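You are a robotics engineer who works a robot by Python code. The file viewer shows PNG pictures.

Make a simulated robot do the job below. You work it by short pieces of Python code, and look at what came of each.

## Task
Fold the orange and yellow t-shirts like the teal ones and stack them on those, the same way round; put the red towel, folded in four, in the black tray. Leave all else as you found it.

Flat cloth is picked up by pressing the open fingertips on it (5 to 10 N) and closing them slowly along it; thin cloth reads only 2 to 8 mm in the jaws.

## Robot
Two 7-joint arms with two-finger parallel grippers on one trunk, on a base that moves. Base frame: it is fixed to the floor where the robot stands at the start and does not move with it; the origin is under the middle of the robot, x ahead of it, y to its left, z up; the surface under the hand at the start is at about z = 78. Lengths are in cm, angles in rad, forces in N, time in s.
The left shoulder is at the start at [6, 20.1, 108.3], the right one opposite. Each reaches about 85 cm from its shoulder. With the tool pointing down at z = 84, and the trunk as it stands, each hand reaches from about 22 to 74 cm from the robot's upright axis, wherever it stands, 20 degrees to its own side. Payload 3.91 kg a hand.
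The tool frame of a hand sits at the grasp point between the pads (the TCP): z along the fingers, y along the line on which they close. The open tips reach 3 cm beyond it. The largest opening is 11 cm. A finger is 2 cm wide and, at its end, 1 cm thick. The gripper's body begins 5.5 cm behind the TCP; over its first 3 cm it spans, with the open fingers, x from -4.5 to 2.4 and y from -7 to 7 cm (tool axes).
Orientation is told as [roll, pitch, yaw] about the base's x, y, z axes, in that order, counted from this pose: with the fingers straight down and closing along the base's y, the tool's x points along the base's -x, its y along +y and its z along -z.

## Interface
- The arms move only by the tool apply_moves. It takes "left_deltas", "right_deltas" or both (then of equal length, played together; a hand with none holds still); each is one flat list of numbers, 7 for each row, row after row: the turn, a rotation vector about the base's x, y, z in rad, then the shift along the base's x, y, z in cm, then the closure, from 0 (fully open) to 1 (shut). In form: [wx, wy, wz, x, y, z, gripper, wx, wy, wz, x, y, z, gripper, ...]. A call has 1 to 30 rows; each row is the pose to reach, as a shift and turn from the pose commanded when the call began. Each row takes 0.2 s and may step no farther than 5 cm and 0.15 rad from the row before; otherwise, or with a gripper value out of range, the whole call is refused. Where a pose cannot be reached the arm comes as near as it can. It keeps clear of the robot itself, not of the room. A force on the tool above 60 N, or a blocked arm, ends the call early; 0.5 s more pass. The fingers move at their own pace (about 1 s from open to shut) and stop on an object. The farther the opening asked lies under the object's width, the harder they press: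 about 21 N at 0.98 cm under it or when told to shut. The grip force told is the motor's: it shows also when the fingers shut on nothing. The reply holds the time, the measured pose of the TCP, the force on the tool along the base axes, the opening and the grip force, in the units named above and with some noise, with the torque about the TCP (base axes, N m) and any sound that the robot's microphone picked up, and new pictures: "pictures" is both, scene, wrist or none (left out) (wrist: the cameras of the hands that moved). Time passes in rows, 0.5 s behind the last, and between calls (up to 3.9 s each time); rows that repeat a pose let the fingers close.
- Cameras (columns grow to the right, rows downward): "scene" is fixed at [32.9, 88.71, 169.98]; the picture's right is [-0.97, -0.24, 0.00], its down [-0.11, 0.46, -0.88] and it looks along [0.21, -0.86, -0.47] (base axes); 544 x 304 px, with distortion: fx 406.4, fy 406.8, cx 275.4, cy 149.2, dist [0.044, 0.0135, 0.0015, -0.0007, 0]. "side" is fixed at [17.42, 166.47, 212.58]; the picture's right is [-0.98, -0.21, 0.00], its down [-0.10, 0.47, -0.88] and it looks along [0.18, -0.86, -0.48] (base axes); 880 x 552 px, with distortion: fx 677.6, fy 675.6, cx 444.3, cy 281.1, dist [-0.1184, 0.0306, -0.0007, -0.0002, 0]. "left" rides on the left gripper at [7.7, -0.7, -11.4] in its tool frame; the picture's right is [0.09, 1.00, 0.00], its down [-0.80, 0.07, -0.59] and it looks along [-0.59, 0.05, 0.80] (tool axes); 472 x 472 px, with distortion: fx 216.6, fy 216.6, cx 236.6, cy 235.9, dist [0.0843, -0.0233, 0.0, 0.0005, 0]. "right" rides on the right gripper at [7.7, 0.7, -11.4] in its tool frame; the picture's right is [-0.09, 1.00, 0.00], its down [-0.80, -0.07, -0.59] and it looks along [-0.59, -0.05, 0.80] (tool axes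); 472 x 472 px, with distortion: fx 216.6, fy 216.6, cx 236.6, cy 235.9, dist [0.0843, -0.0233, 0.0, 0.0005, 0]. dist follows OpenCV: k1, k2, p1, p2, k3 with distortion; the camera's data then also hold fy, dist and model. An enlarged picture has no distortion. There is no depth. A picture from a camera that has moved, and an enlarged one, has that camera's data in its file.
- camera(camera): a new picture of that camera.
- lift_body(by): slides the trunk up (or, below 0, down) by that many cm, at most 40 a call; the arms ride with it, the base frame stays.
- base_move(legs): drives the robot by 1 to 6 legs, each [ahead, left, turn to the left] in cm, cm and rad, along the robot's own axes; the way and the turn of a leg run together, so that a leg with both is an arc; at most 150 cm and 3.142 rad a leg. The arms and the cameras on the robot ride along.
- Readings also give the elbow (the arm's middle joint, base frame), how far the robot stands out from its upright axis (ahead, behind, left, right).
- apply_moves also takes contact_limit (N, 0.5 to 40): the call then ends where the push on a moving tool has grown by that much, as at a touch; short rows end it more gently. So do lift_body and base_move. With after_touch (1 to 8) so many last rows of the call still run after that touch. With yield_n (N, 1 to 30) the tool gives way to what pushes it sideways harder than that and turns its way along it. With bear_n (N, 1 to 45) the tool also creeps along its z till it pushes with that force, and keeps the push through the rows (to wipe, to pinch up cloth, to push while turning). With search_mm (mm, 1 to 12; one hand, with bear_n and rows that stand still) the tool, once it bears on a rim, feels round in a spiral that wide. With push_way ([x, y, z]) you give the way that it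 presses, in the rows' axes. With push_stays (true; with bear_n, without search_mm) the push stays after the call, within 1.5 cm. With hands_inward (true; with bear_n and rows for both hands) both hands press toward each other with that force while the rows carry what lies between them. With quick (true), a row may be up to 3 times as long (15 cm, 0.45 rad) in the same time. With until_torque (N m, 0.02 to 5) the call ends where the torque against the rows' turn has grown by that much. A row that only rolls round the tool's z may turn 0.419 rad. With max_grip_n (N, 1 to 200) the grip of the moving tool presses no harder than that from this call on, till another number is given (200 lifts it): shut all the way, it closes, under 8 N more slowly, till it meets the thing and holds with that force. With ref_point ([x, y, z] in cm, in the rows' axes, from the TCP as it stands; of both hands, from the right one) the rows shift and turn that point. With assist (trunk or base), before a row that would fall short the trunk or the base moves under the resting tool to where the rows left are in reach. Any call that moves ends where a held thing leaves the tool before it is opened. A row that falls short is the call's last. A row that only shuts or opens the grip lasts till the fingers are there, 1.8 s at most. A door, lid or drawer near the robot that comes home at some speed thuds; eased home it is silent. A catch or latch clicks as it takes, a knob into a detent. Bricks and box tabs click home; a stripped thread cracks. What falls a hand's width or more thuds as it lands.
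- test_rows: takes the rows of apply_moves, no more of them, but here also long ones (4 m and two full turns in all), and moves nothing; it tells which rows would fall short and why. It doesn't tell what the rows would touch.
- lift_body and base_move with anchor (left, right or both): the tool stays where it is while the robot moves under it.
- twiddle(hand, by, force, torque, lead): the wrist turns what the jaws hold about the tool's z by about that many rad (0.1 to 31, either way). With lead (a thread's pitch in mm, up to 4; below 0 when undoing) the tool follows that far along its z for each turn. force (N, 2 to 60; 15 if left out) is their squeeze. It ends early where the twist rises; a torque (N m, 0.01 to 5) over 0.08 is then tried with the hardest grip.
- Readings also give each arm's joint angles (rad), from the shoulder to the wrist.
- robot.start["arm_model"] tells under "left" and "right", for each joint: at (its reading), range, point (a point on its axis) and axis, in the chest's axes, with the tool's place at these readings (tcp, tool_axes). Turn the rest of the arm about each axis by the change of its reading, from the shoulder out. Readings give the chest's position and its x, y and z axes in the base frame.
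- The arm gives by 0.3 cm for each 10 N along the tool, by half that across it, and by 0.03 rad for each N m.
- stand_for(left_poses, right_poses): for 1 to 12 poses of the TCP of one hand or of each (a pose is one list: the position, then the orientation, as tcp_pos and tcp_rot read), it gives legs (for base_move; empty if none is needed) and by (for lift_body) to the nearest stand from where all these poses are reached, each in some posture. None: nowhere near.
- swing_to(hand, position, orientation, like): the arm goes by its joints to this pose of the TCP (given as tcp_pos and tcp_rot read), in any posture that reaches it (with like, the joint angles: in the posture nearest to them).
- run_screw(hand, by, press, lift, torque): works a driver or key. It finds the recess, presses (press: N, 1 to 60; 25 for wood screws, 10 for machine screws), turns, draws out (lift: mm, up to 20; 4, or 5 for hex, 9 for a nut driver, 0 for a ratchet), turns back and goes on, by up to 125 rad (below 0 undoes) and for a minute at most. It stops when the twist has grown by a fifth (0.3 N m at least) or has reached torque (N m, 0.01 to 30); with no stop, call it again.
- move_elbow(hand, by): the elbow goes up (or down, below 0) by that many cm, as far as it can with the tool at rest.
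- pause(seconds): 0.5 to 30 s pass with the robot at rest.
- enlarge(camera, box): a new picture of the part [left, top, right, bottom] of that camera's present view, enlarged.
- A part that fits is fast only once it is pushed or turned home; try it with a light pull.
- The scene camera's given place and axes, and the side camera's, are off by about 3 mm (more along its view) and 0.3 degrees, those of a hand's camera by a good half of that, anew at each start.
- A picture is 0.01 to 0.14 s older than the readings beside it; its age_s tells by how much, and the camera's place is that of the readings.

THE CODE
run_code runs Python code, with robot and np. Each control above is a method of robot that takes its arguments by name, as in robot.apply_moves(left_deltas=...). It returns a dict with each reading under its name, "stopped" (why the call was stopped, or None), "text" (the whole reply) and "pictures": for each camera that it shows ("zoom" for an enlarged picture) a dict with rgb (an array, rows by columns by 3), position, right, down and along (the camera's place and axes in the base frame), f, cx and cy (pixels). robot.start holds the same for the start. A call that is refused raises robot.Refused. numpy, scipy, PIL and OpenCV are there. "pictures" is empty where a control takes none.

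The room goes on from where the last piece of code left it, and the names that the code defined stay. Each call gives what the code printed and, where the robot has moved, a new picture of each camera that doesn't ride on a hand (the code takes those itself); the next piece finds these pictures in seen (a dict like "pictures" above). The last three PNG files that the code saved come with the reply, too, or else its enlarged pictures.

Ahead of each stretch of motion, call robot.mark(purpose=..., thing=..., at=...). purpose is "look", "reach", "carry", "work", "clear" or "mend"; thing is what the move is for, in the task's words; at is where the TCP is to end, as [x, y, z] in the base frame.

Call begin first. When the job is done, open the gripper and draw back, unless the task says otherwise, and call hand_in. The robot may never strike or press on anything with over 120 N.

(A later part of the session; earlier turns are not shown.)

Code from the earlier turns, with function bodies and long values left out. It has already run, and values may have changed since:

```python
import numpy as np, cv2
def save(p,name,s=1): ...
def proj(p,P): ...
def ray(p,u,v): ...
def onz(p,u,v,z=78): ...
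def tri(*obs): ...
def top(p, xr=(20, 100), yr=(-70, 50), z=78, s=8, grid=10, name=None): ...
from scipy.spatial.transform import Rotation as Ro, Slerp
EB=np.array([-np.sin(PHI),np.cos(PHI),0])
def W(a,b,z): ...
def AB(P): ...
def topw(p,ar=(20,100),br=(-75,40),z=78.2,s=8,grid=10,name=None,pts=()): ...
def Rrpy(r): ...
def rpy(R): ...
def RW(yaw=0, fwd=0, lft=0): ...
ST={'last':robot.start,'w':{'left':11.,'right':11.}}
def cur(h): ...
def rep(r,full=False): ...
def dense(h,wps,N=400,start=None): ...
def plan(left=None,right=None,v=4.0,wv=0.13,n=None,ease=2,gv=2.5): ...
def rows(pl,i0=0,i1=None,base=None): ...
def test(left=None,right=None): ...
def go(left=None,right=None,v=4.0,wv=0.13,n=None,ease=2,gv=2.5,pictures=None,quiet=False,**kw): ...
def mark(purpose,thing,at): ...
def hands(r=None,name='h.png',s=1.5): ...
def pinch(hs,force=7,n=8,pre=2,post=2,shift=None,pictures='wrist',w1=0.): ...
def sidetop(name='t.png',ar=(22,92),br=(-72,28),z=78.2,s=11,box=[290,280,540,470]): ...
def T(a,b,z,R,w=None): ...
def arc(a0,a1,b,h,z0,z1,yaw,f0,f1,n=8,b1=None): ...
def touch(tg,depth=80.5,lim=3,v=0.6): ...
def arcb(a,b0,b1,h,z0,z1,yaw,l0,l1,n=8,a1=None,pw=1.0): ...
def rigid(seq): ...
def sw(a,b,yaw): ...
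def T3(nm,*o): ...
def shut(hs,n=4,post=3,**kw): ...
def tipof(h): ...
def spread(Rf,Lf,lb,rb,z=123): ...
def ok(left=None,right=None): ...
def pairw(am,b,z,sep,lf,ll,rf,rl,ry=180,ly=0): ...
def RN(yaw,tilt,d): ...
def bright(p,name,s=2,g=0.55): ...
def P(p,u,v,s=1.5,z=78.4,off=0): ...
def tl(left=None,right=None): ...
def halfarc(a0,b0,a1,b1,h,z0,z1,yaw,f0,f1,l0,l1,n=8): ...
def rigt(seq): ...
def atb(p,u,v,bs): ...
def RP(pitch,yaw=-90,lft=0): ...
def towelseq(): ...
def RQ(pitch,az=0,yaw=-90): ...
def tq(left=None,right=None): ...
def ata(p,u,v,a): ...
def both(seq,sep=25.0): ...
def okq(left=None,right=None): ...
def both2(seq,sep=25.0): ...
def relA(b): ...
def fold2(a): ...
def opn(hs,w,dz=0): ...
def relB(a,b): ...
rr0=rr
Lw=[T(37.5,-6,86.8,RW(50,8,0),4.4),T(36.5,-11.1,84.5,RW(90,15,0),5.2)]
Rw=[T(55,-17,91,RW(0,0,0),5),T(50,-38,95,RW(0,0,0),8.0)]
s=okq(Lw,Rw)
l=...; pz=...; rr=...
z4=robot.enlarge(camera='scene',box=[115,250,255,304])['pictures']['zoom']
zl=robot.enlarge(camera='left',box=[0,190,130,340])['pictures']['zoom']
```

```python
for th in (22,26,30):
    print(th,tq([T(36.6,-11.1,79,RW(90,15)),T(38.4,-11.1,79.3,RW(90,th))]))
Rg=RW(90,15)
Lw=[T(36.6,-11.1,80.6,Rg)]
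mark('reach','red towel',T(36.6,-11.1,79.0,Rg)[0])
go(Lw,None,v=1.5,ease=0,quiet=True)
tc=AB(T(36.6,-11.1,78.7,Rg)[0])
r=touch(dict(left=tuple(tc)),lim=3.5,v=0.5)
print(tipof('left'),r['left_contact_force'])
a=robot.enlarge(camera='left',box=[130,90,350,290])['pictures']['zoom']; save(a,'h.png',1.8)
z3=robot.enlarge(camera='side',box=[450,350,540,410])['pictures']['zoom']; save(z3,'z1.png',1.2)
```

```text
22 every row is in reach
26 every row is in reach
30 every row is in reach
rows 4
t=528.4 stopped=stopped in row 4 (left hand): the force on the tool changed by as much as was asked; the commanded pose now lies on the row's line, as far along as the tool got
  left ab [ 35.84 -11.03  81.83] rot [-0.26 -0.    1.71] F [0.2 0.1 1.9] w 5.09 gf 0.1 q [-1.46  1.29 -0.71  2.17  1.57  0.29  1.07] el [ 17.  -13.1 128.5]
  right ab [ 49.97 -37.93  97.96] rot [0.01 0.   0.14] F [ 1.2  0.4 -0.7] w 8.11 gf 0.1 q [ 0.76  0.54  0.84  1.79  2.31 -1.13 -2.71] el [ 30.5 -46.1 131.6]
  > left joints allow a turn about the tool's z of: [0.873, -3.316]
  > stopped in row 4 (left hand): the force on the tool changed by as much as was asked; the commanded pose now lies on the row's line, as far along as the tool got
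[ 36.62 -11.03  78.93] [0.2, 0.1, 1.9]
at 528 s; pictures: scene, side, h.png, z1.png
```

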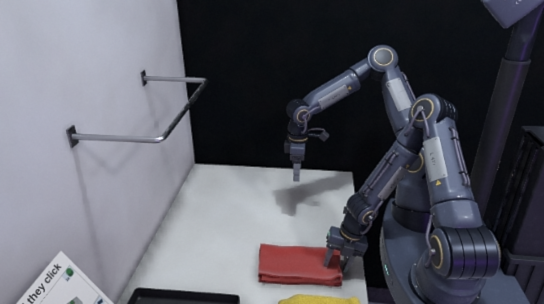

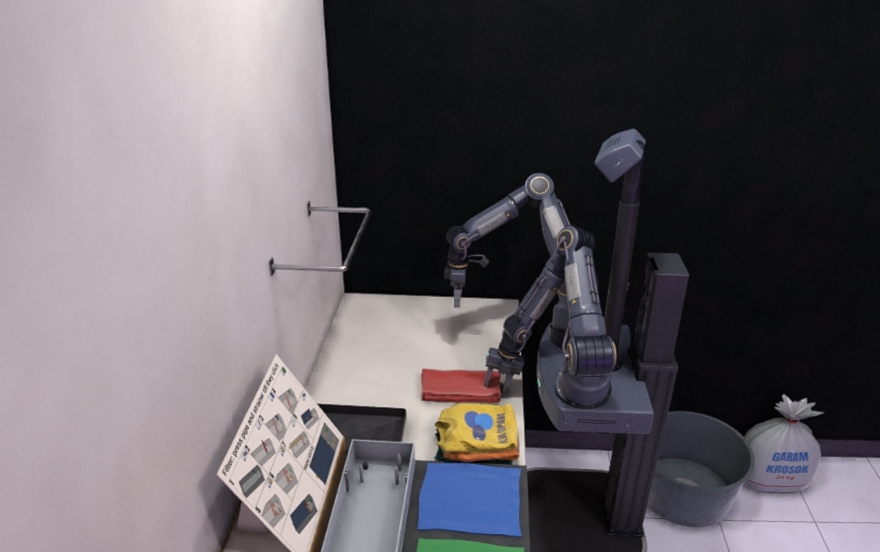

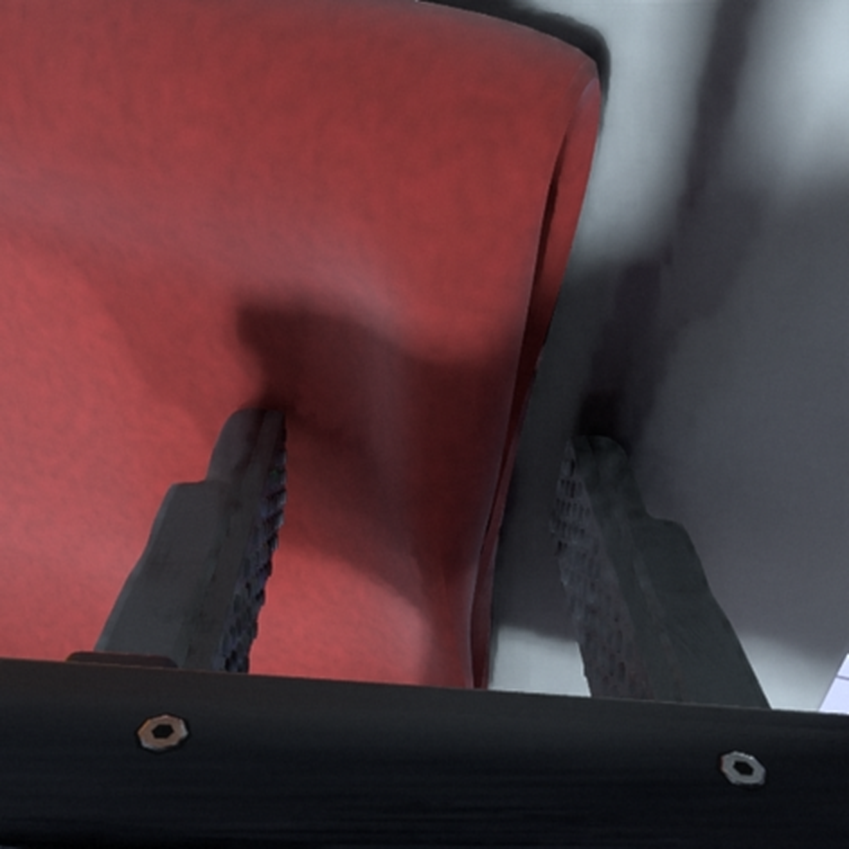

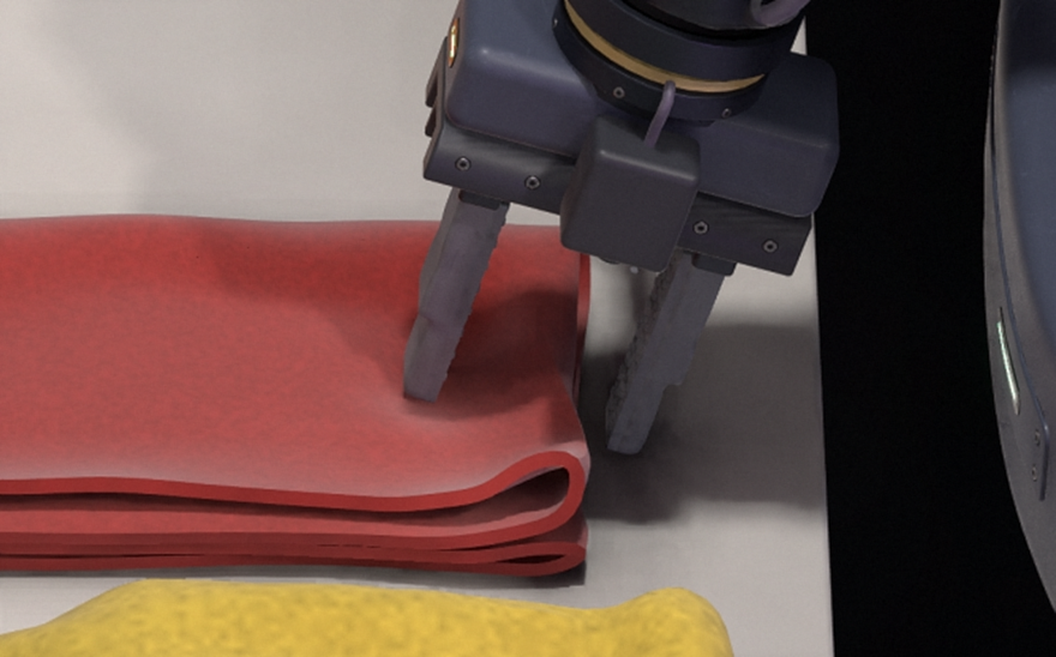

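```python
p0,R0,_=cur('left'); t0=AB(p0+3*R0[:,2]); th0=15; w0=5.2
Pin=np.array([t0[0]+w0/2*np.cos(np.radians(th0)),t0[2]+w0/2*np.sin(np.radians(th0))])
rws=[0,0,0,0,0,0,1-w0/11]*2
n=8
for i in list(range(1,n+1))+[n+1,n+2,n+3]:
    f=min(i/n,1); w=w0+(1.5-w0)*f; th=th0+(27-th0)*f**1.3
    c=Pin-w/2*np.array([np.cos(np.radians(th)),np.sin(np.radians(th))])
    dR=Ro.from_rotvec(-EB*np.radians(th-th0)); Rn=dR.as_matrix()@R0
    p=W(c[0],t0[1],c[1])-3*Rn[:,2]
    wc=w if i<=n else (0.8 if i==n+1 else 0)
    rws+=[*dR.as_rotvec(),*(p-p0),1-wc/11]
rws=[float(x) for x in rws]
print(robot.test_rows(left_deltas=rws)['text'][:200])
mark('work','red towel',p)
r=rep(robot.apply_moves(left_deltas=rws,bear_n=6)); ST['w']['left']=0.
print(tipof('left'))
a=robot.enlarge(camera='left',box=[130,90,350,290])['pictures']['zoom']; save(a,'h.png',1.8)
z3=robot.enlarge(camera='side',box=[450,350,540,410])['pictures']['zoom']; save(z3,'z1.png',1.2)
```

```text
every row is in reach
t=532.6 stopped=None
  left ab [ 37.21 -11.05  81.7 ] rot [-0.48  0.    1.7 ] F [-1.1 -0.5  5.6] w 1.07 gf 20.0 q [-1.65  1.45 -0.78  2.22  2.21  0.31  0.64] el [ 11.3 -17.  123.7]
  right ab [ 49.97 -37.94  97.96] rot [0.01 0.   0.14] F [ 0.7  0.3 -0.5] w 8.11 gf 0.1 q [ 0.76  0.54  0.84  1.79  2.31 -1.14 -2.71] el [ 30.6 -46.1 131.6]
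  > left joints allow a turn about the tool's z of: [0.0, -3.142]
[ 38.6  -11.06  79.04]
at 534 s; pictures: scene, side, h.png, z1.png
```

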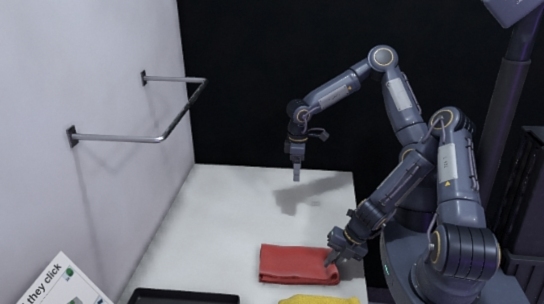

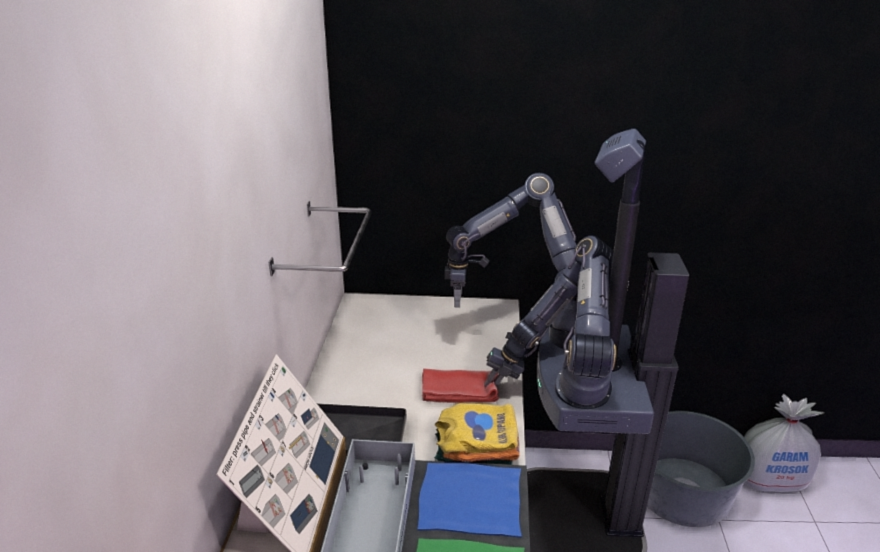

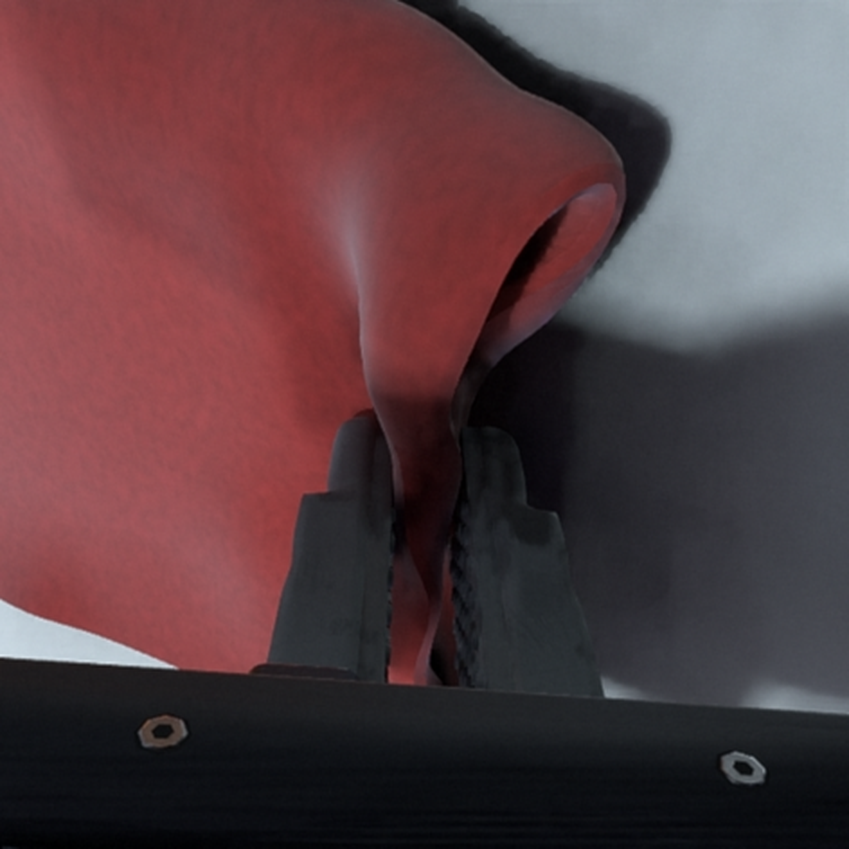

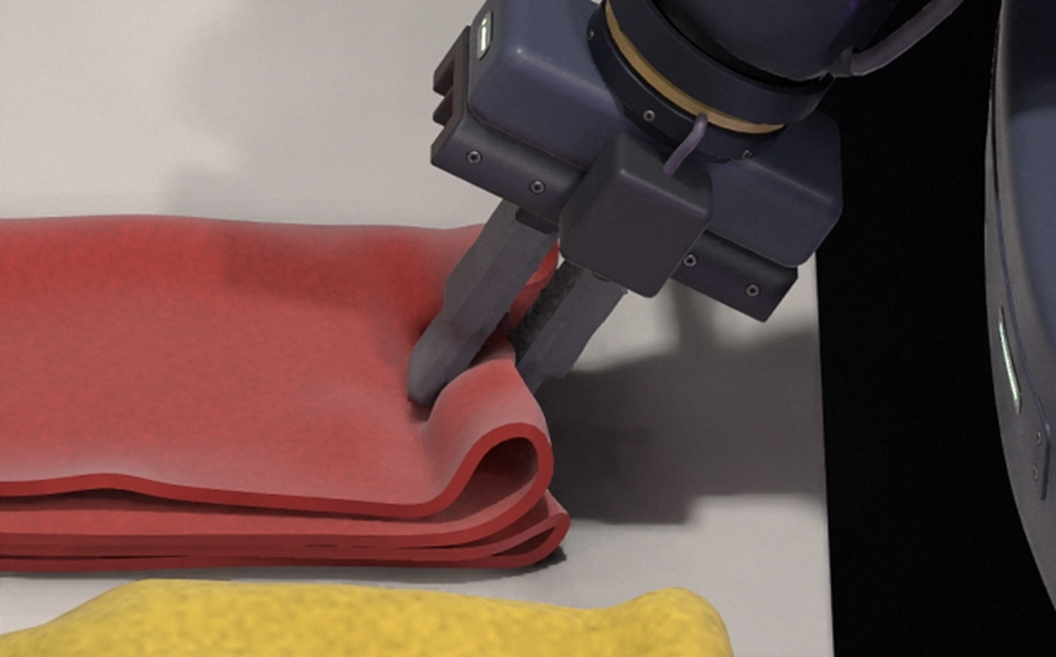

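```python
Lw=[T(39.6,-11.05,81.8,RW(90,28)),T(42.5,-11.05,85.8,RW(90,30))]
s=okq(Lw); print(s)
mark('carry','red towel',T(68.5,14.6,81,RP(38,90))[0])
if s=='OK':
    r=go(Lw,None,v=1.8,ease=1)
a=robot.enlarge(camera='left',box=[90,70,370,290])['pictures']['zoom']; save(a,'h.png',1.8)
z3=robot.enlarge(camera='side',box=[415,335,540,412])['pictures']['zoom']; save(z3,'z1.png',1.3)
```

```text
OK
rows 6
t=536.6 stopped=None
  left ab [ 41.04 -10.99  88.23] rot [-0.52 -0.01  1.71] F [-0.4 -0.2 -0.4] w 0.99 gf 18.8 q [-1.44  1.1  -0.7   2.19  1.91 -0.01  0.63] el [ 16.7  -8.8 133.3]
  right ab [ 49.98 -37.93  97.97] rot [0.01 0.   0.14] F [ 0.9  0.7 -0.5] w 8.11 gf 0.1 q [ 0.77  0.54  0.84  1.79  2.31 -1.13 -2.71] el [ 30.5 -46.1 131.7]
  > left joints allow a turn about the tool's z of: [6.283, -3.316]
at 537 s; pictures: scene, side, h.png, z1.png
```

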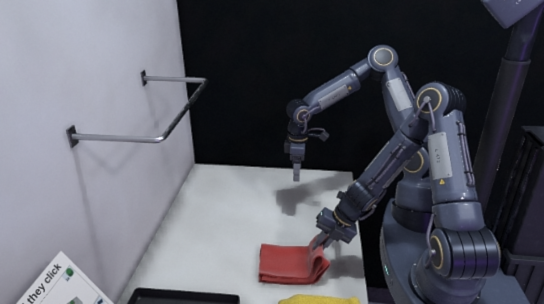

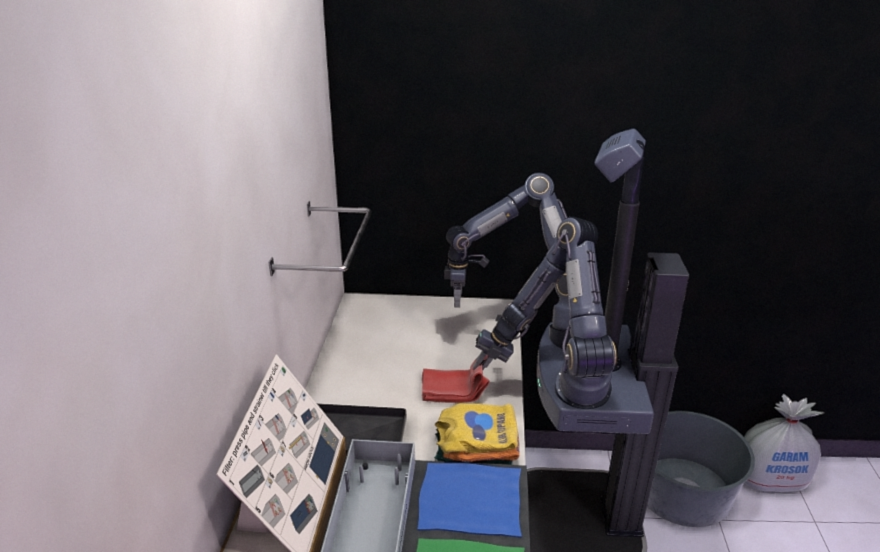

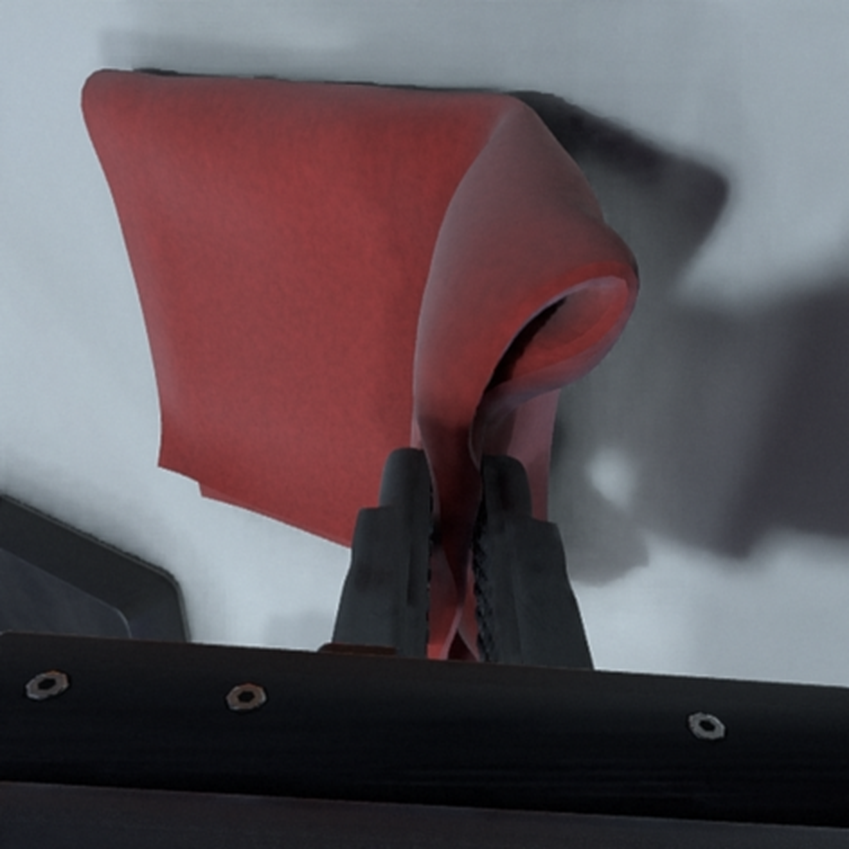

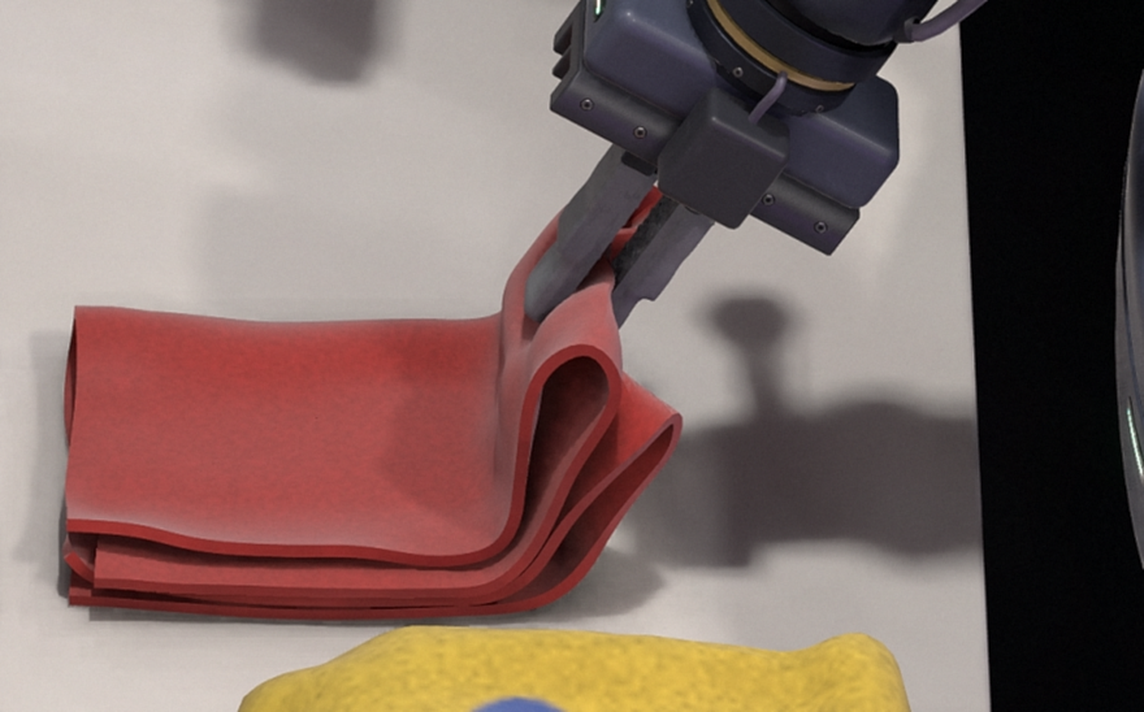

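```python
Lw=[T(49,-11.05,92.8,RP(30,90)),T(56,-11.05,100,RP(30,90)),T(60,-10,105,RP(32,90)),T(66,-4,108,RP(36,90)),T(76,8,108,RP(43,90)),T(83,13.6,107.3,RP(47,90)),T(85.5,14.6,106.5,RP(48,90))]
s=okq(Lw); print(s)
print(tq(Lw+[T(89,14.6,103,RP(50,90)),T(88,14.6,99,RP(50,90)),T(78,14.6,91,RP(45,90)),T(68.5,14.6,81,RP(38,90))]))
if s=='OK':
    r=go(Lw,None,v=2.9,ease=3)
a=robot.camera(camera='left')['pictures']['left']; save(a,'h.png',2)
z3=robot.enlarge(camera='side',box=[260,290,460,450])['pictures']['zoom']; save(z3,'z1.png',1.4)
z4=robot.enlarge(camera='scene',box=[80,160,280,304])['pictures']['zoom']; save(z4,'z2.png',2.2)
```

```text
OK
every row is in reach
rows 25
t=542.8 stopped=None
  left ab [ 83.24  14.48 108.54] rot [-0.83  0.    1.71] F [-0.5 -0.3 -0.6] w 0.98 gf 18.2 q [ 0.01  0.88  0.1   0.94  2.48 -0.55 -1.27] el [ 34.6  24.2 128.7]
  right ab [ 49.98 -37.88  97.98] rot [0.01 0.   0.14] F [ 0.6  0.5 -0.6] w 8.11 gf 0.1 q [ 0.77  0.54  0.84  1.79  2.31 -1.13 -2.72] el [ 30.4 -46.1 131.7]
  > left joints allow a turn about the tool's z of: [1.92, -4.363]
at 544 s; pictures: scene, side, h.png, z1.png, z2.png
```

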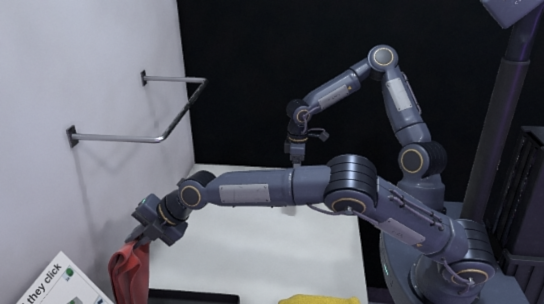

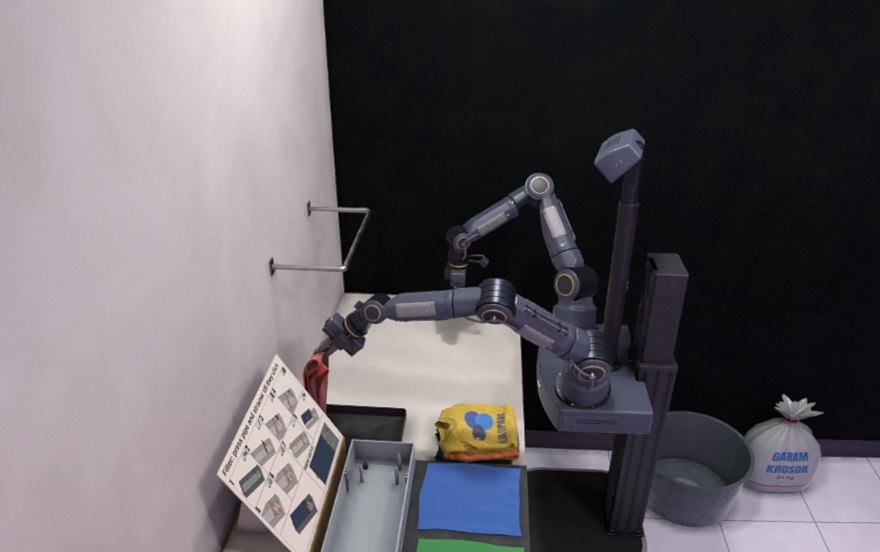

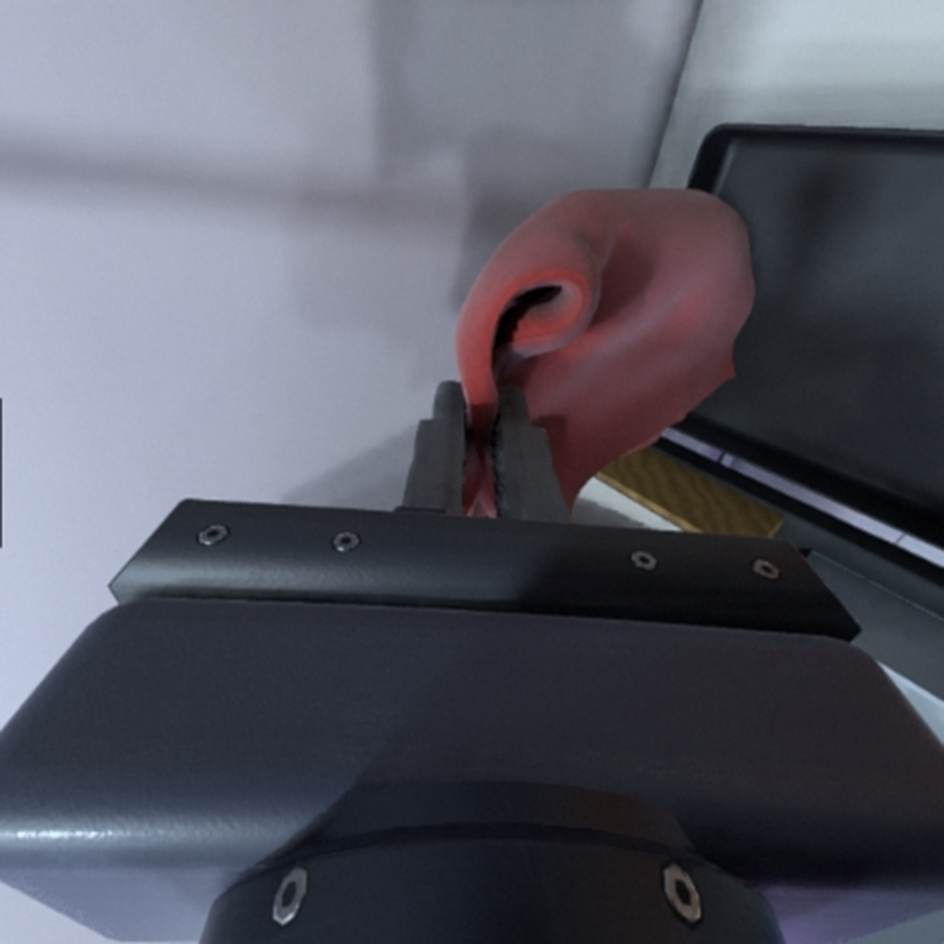

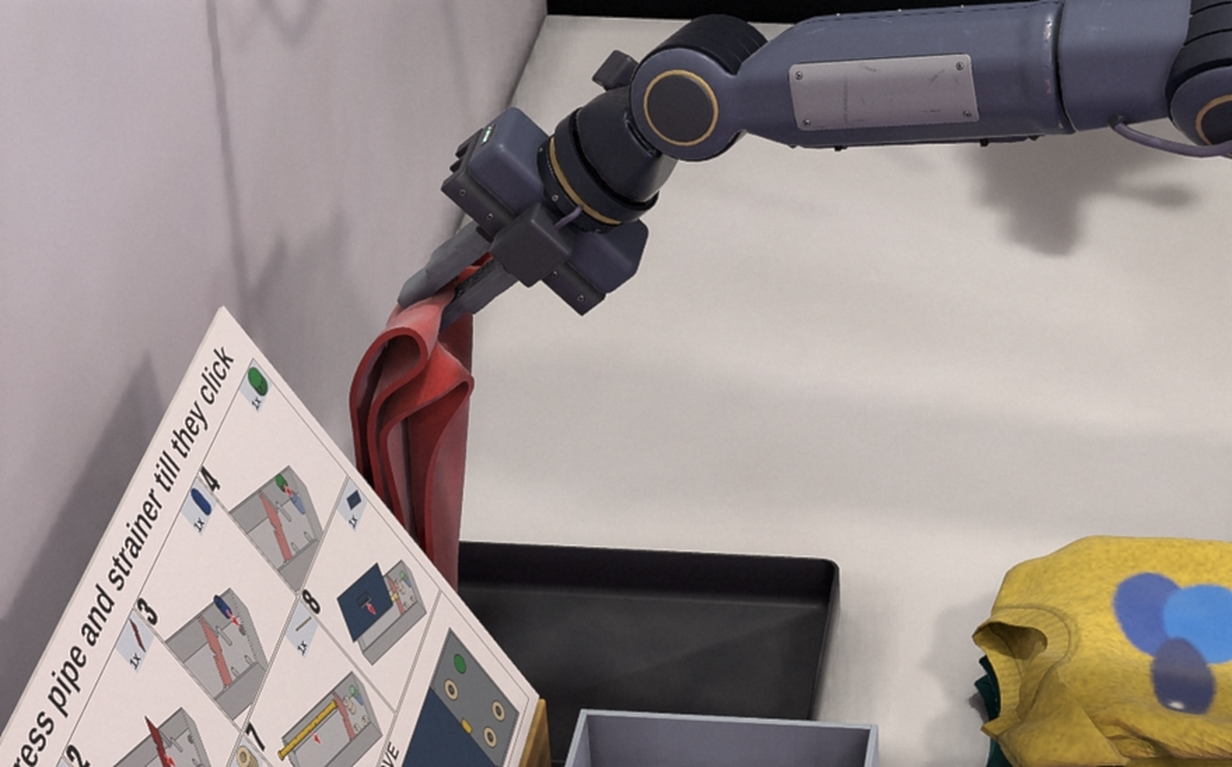

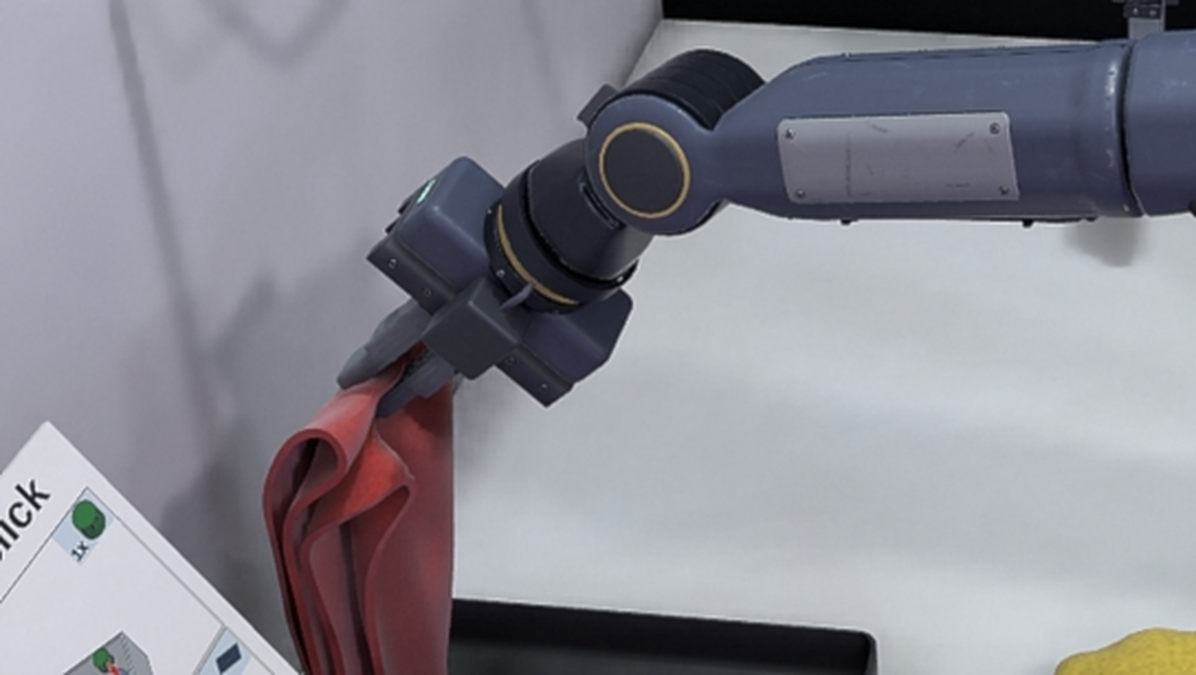

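```python
a=robot.camera(camera='left')['pictures']['left']; b=robot.camera(camera='right')['pictures']['right']
save(np.hstack([a['rgb'],b['rgb']]),'z2.png',1.5)
zl=robot.enlarge(camera='left',box=[220,50,472,302])['pictures']['zoom']; save(zl,'h.png',2)
print(AB(a['position']),tipof('left'))
for u,v in [(735,375),(753,280),(740,215),(700,190),(660,435),(580,490)]:
    print(u,v,[P(a,u,v,s=2,z=z).tolist() for z in (83,85,90,95,100)])
print('tray',[P(a,u,v,s=2,z=81.5).tolist() for u,v in [(712,130),(690,180),(940,130),(670,428),(940,540)]])
print([atb(z4,u/2.2,v/2.2,[8,14,21]) for u,v in [(447,670),(303,670),(360,670),(410,485),(320,430),(263,500)]])
```

```text
[ 75.16   6.77 116.59] [ 85.46  14.48 106.52]
735 375 [[83.6, 18.1, 83.0], [83.1, 17.4, 85.0], [81.8, 15.7, 90.0], [80.6, 14.1, 95.0], [79.3, 12.4, 100.0]]
753 280 [[85.2, 12.4, 83.0], [84.6, 12.0, 85.0], [83.1, 11.2, 90.0], [81.6, 10.4, 95.0], [80.1, 9.5, 100.0]]
740 215 [[87.5, 9.2, 83.0], [86.7, 9.0, 85.0], [84.9, 8.7, 90.0], [83.1, 8.3, 95.0], [81.2, 8.0, 100.0]]
700 190 [[90.4, 8.2, 83.0], [89.5, 8.1, 85.0], [87.2, 7.9, 90.0], [85.0, 7.7, 95.0], [82.7, 7.5, 100.0]]
660 435 [[86.7, 24.6, 83.0], [86.0, 23.5, 85.0], [84.3, 20.8, 90.0], [82.6, 18.2, 95.0], [80.9, 15.6, 100.0]]
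580 490 [[92.1, 34.0, 83.0], [91.1, 32.4, 85.0], [88.5, 28.3, 90.0], [86.0, 24.3, 95.0], [83.5, 20.2, 100.0]]
tray [[91.7, 5.3, 81.5], [92.0, 7.8, 81.5], [80.7, 4.9, 81.5], [86.7, 24.4, 81.5], [69.9, 23.9, 81.5]]
[[[87.9, 8.0, 79.3], [84.5, 14.0, 86.5], [80.5, 21.0, 94.9]], [[97.0, 8.0, 78.2], [92.8, 14.0, 85.5], [87.9, 21.0, 94.0]], [[93.4, 8.0, 78.6], [89.5, 14.0, 85.9], [85.0, 21.0, 94.4]], [[87.8, 8.0, 93.8], [84.4, 14.0, 99.9], [80.4, 21.0, 106.9]], [[92.4, 8.0, 97.3], [88.6, 14.0, 103.1], [84.1, 21.0, 109.8]], [[96.7, 8.0, 91.8], [92.6, 14.0, 98.0], [87.7, 21.0, 105.2]]]
at 544 s; pictures: z2.png, h.png
```

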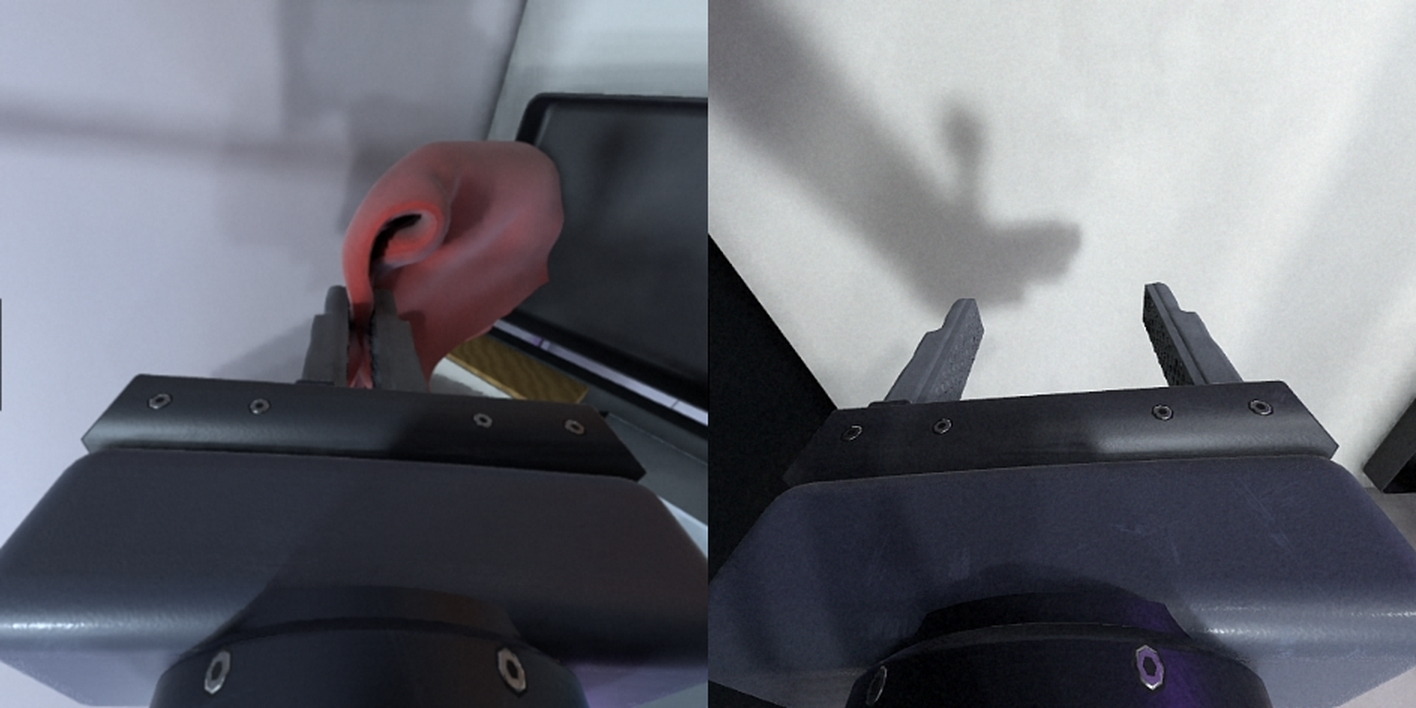

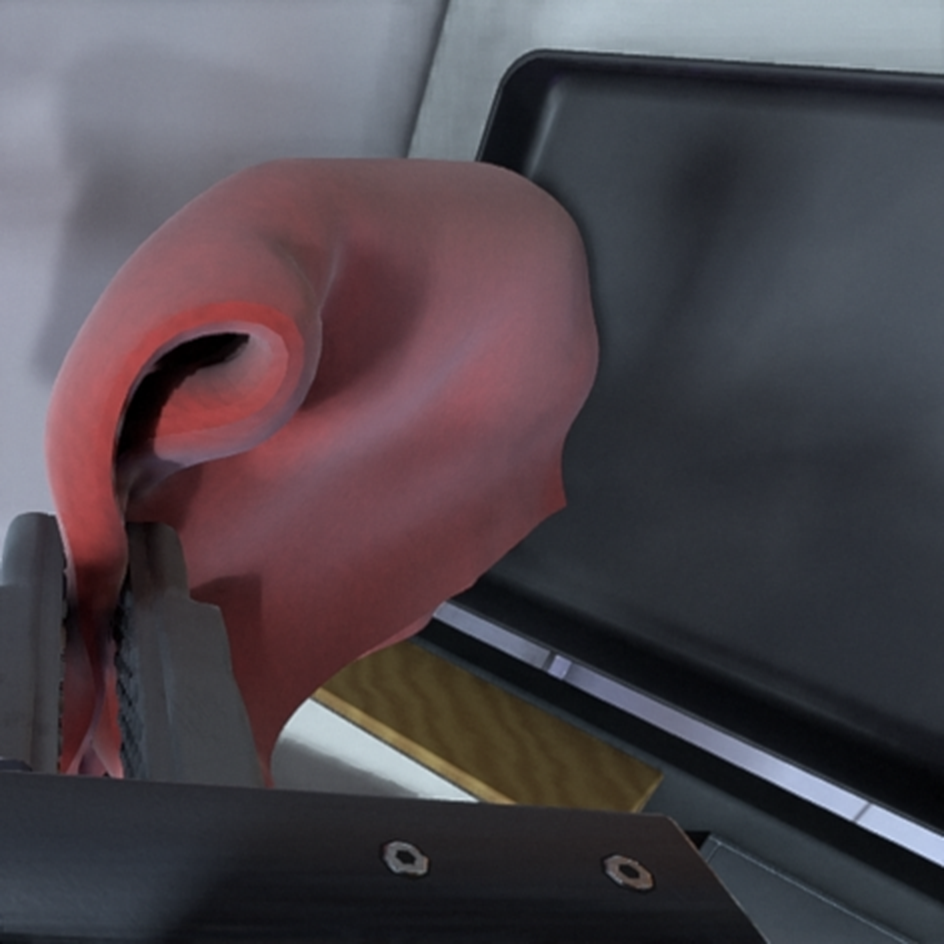

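```python
def TT(a,z,p,az=0,b=14.7,w=None): return T(a,b,z,RQ(p,az,90),w)
Lw=[TT(88.3,105.2,52,-7),TT(89.3,102.9,54,-11),TT(88,100.8,53,-11),TT(84.5,98.1,51,-8),TT(79,93.4,47,-4)]
rest=[TT(72,86.3,42),TT(69.2,82.5,38),TT(68.4,80.2,35)]
s=okq(Lw); print(s, okq(Lw+rest))
if s=='OK':
    r=go(Lw,None,v=1.6,wv=0.08,ease=2)
a=robot.camera(camera='left')['pictures']['left']; save(a,'h.png',2)
z3=robot.enlarge(camera='side',box=[290,330,440,460])['pictures']['zoom']; save(z3,'z1.png',1.4)
z4=robot.enlarge(camera='scene',box=[100,200,260,304])['pictures']['zoom']; save(z4,'z2.png',2.2)
```

```text
OK OK
rows 15
t=547.6 stopped=None
  left ab [76.84 14.94 95.51] rot [-0.82  0.01  1.64] F [-0.2 -0.5 -0.4] w 0.96 gf 18.1 q [ 0.    0.87 -0.12  1.37  2.32 -0.09 -1.04] el [ 34.4  24.1 129. ]
  right ab [ 49.98 -37.87  97.98] rot [0.01 0.   0.14] F [ 0.2  0.4 -0.6] w 8.11 gf 0.0 q [ 0.77  0.54  0.84  1.79  2.31 -1.13 -2.72] el [ 30.4 -46.1 131.7]
  > left joints allow a turn about the tool's z of: [2.443, -4.538]
at 548 s; pictures: scene, side, h.png, z1.png, z2.png
```

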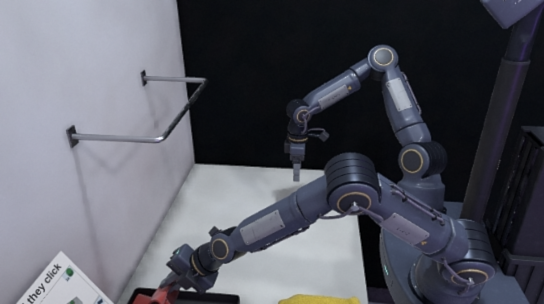

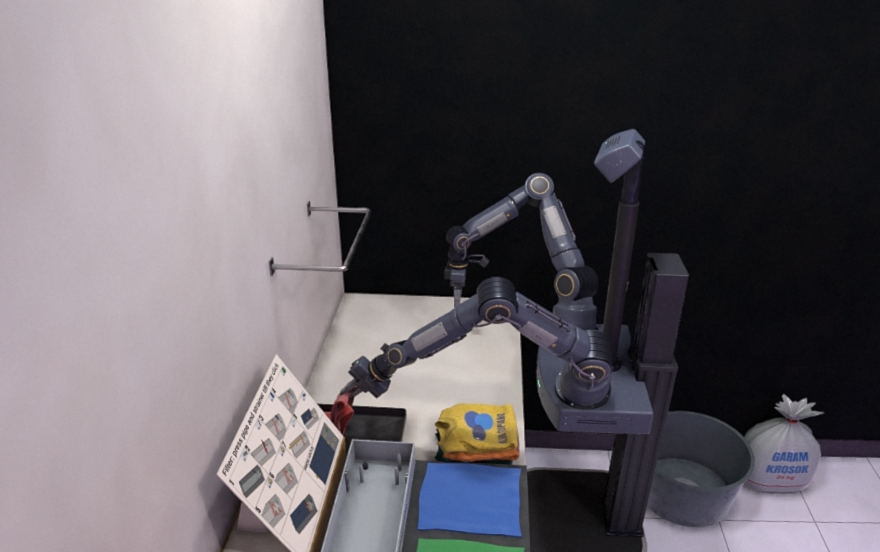

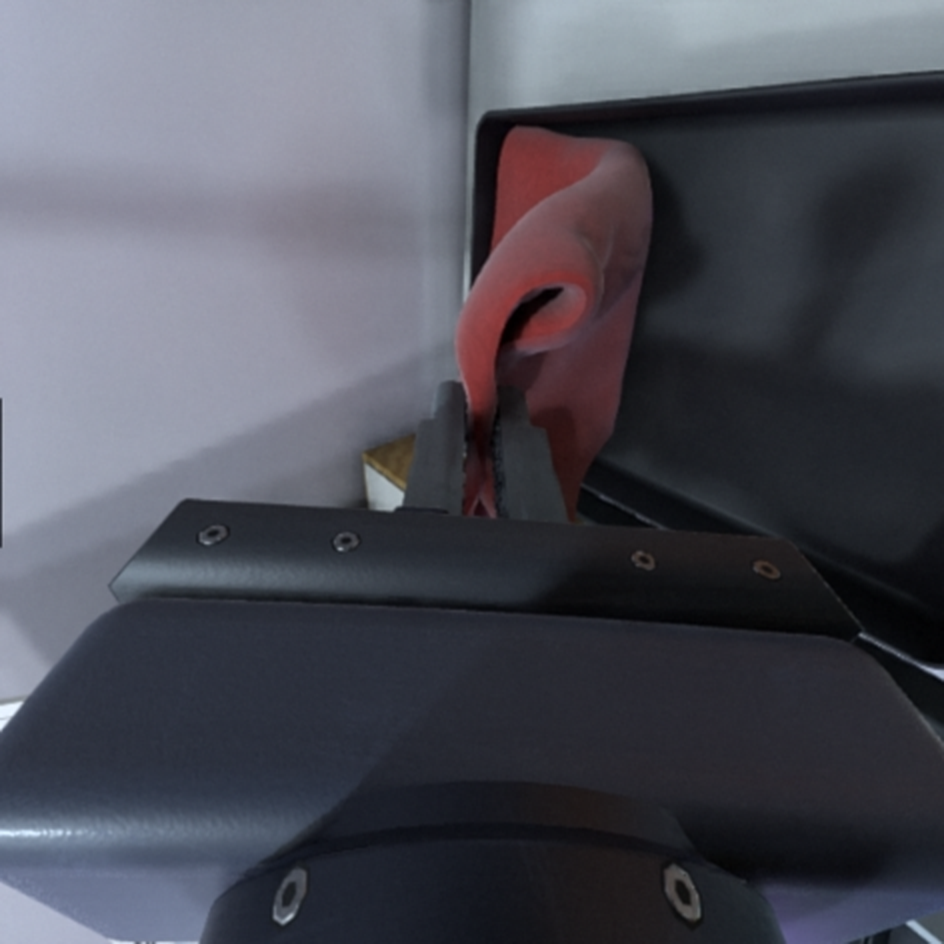

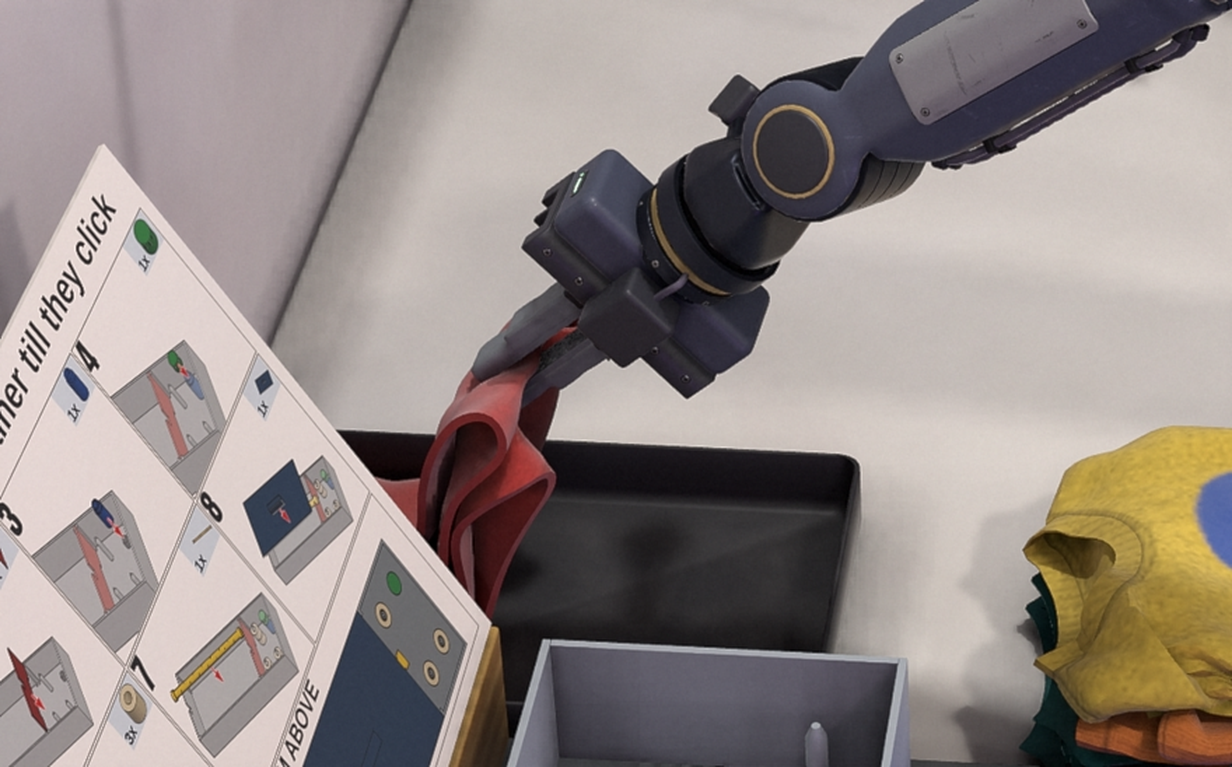

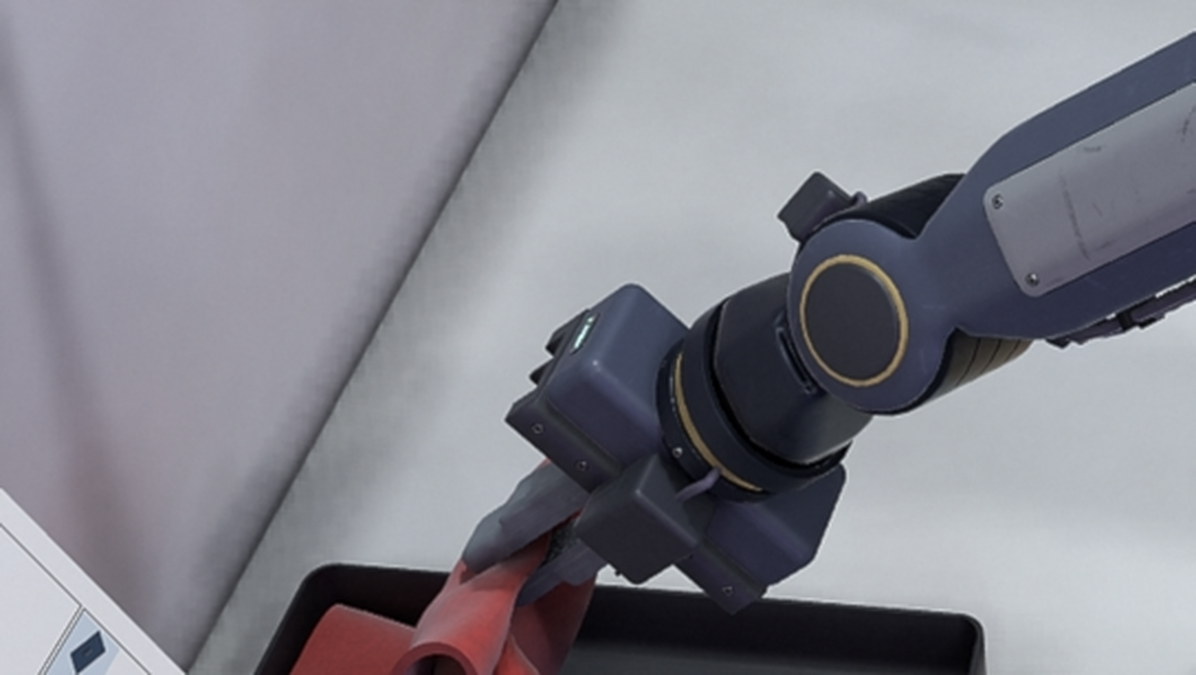

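```python
T3('far fold corner',(a,514/2,127/2),(z4,335/2.2,605/2.2))
print([P(a,u,v,s=2,z=80.5).tolist() for u,v in [(514,127),(499,160),(491,245),(570,138),(620,141)]])
print([P(z4,u,v,s=2.2,z=80.6).tolist() for u,v in [(335,605),(292,672),(412,628)]])
print('tray',[P(a,u,v,s=2,z=81.5).tolist() for u,v in [(488,112),(474,160),(940,72)]])
```

```text
far fold corner [91.24  5.35 79.46] [0.27 0.27]
[[89.9, 5.6, 80.5], [90.9, 7.0, 80.5], [91.2, 11.4, 80.5], [86.0, 6.1, 80.5], [83.0, 6.3, 80.5]]
[[90.9, 6.1, 80.6], [91.3, 9.7, 80.6], [87.2, 6.9, 80.6]]
tray [[91.0, 5.0, 81.5], [92.0, 7.1, 81.5], [72.1, 5.0, 81.5]]
at 548 s; pictures: none, as the robot has not moved
```

```python
Lw=[TT(75,89.6,44,-1,14.6),TT(71.6,85.6,40,0,14.4),TT(69.4,82.4,36,1,14.2),TT(68.7,80.1,33,1,14.2)]
s=okq(Lw); print(s)
if s=='OK':
    r=go(Lw,None,v=1.6,wv=0.08,ease=2)
a=robot.camera(camera='left')['pictures']['left']; save(a,'h.png',2)
z3=robot.enlarge(camera='side',box=[310,370,450,460])['pictures']['zoom']; save(z3,'z1.png',1.4)
```

```text
OK
rows 13
t=551.5 stopped=None
  left ab [67.03 14.14 82.5 ] rot [-0.58  0.    1.72] F [-0.6 -0.1  1.8] w 0.94 gf 17.3 q [-0.2   1.03 -0.46  1.61  2.39  0.08 -0.82] el [ 38.   17.5 126.7]
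  right ab [ 49.97 -37.89  97.97] rot [0.01 0.   0.14] F [ 0.4  0.6 -0.3] w 8.11 gf 0.1 q [ 0.77  0.54  0.84  1.79  2.31 -1.13 -2.72] el [ 30.4 -46.1 131.7]
  > left joints allow a turn about the tool's z of: [3.491, -4.189]
at 552 s; pictures: scene, side, h.png, z1.png
```

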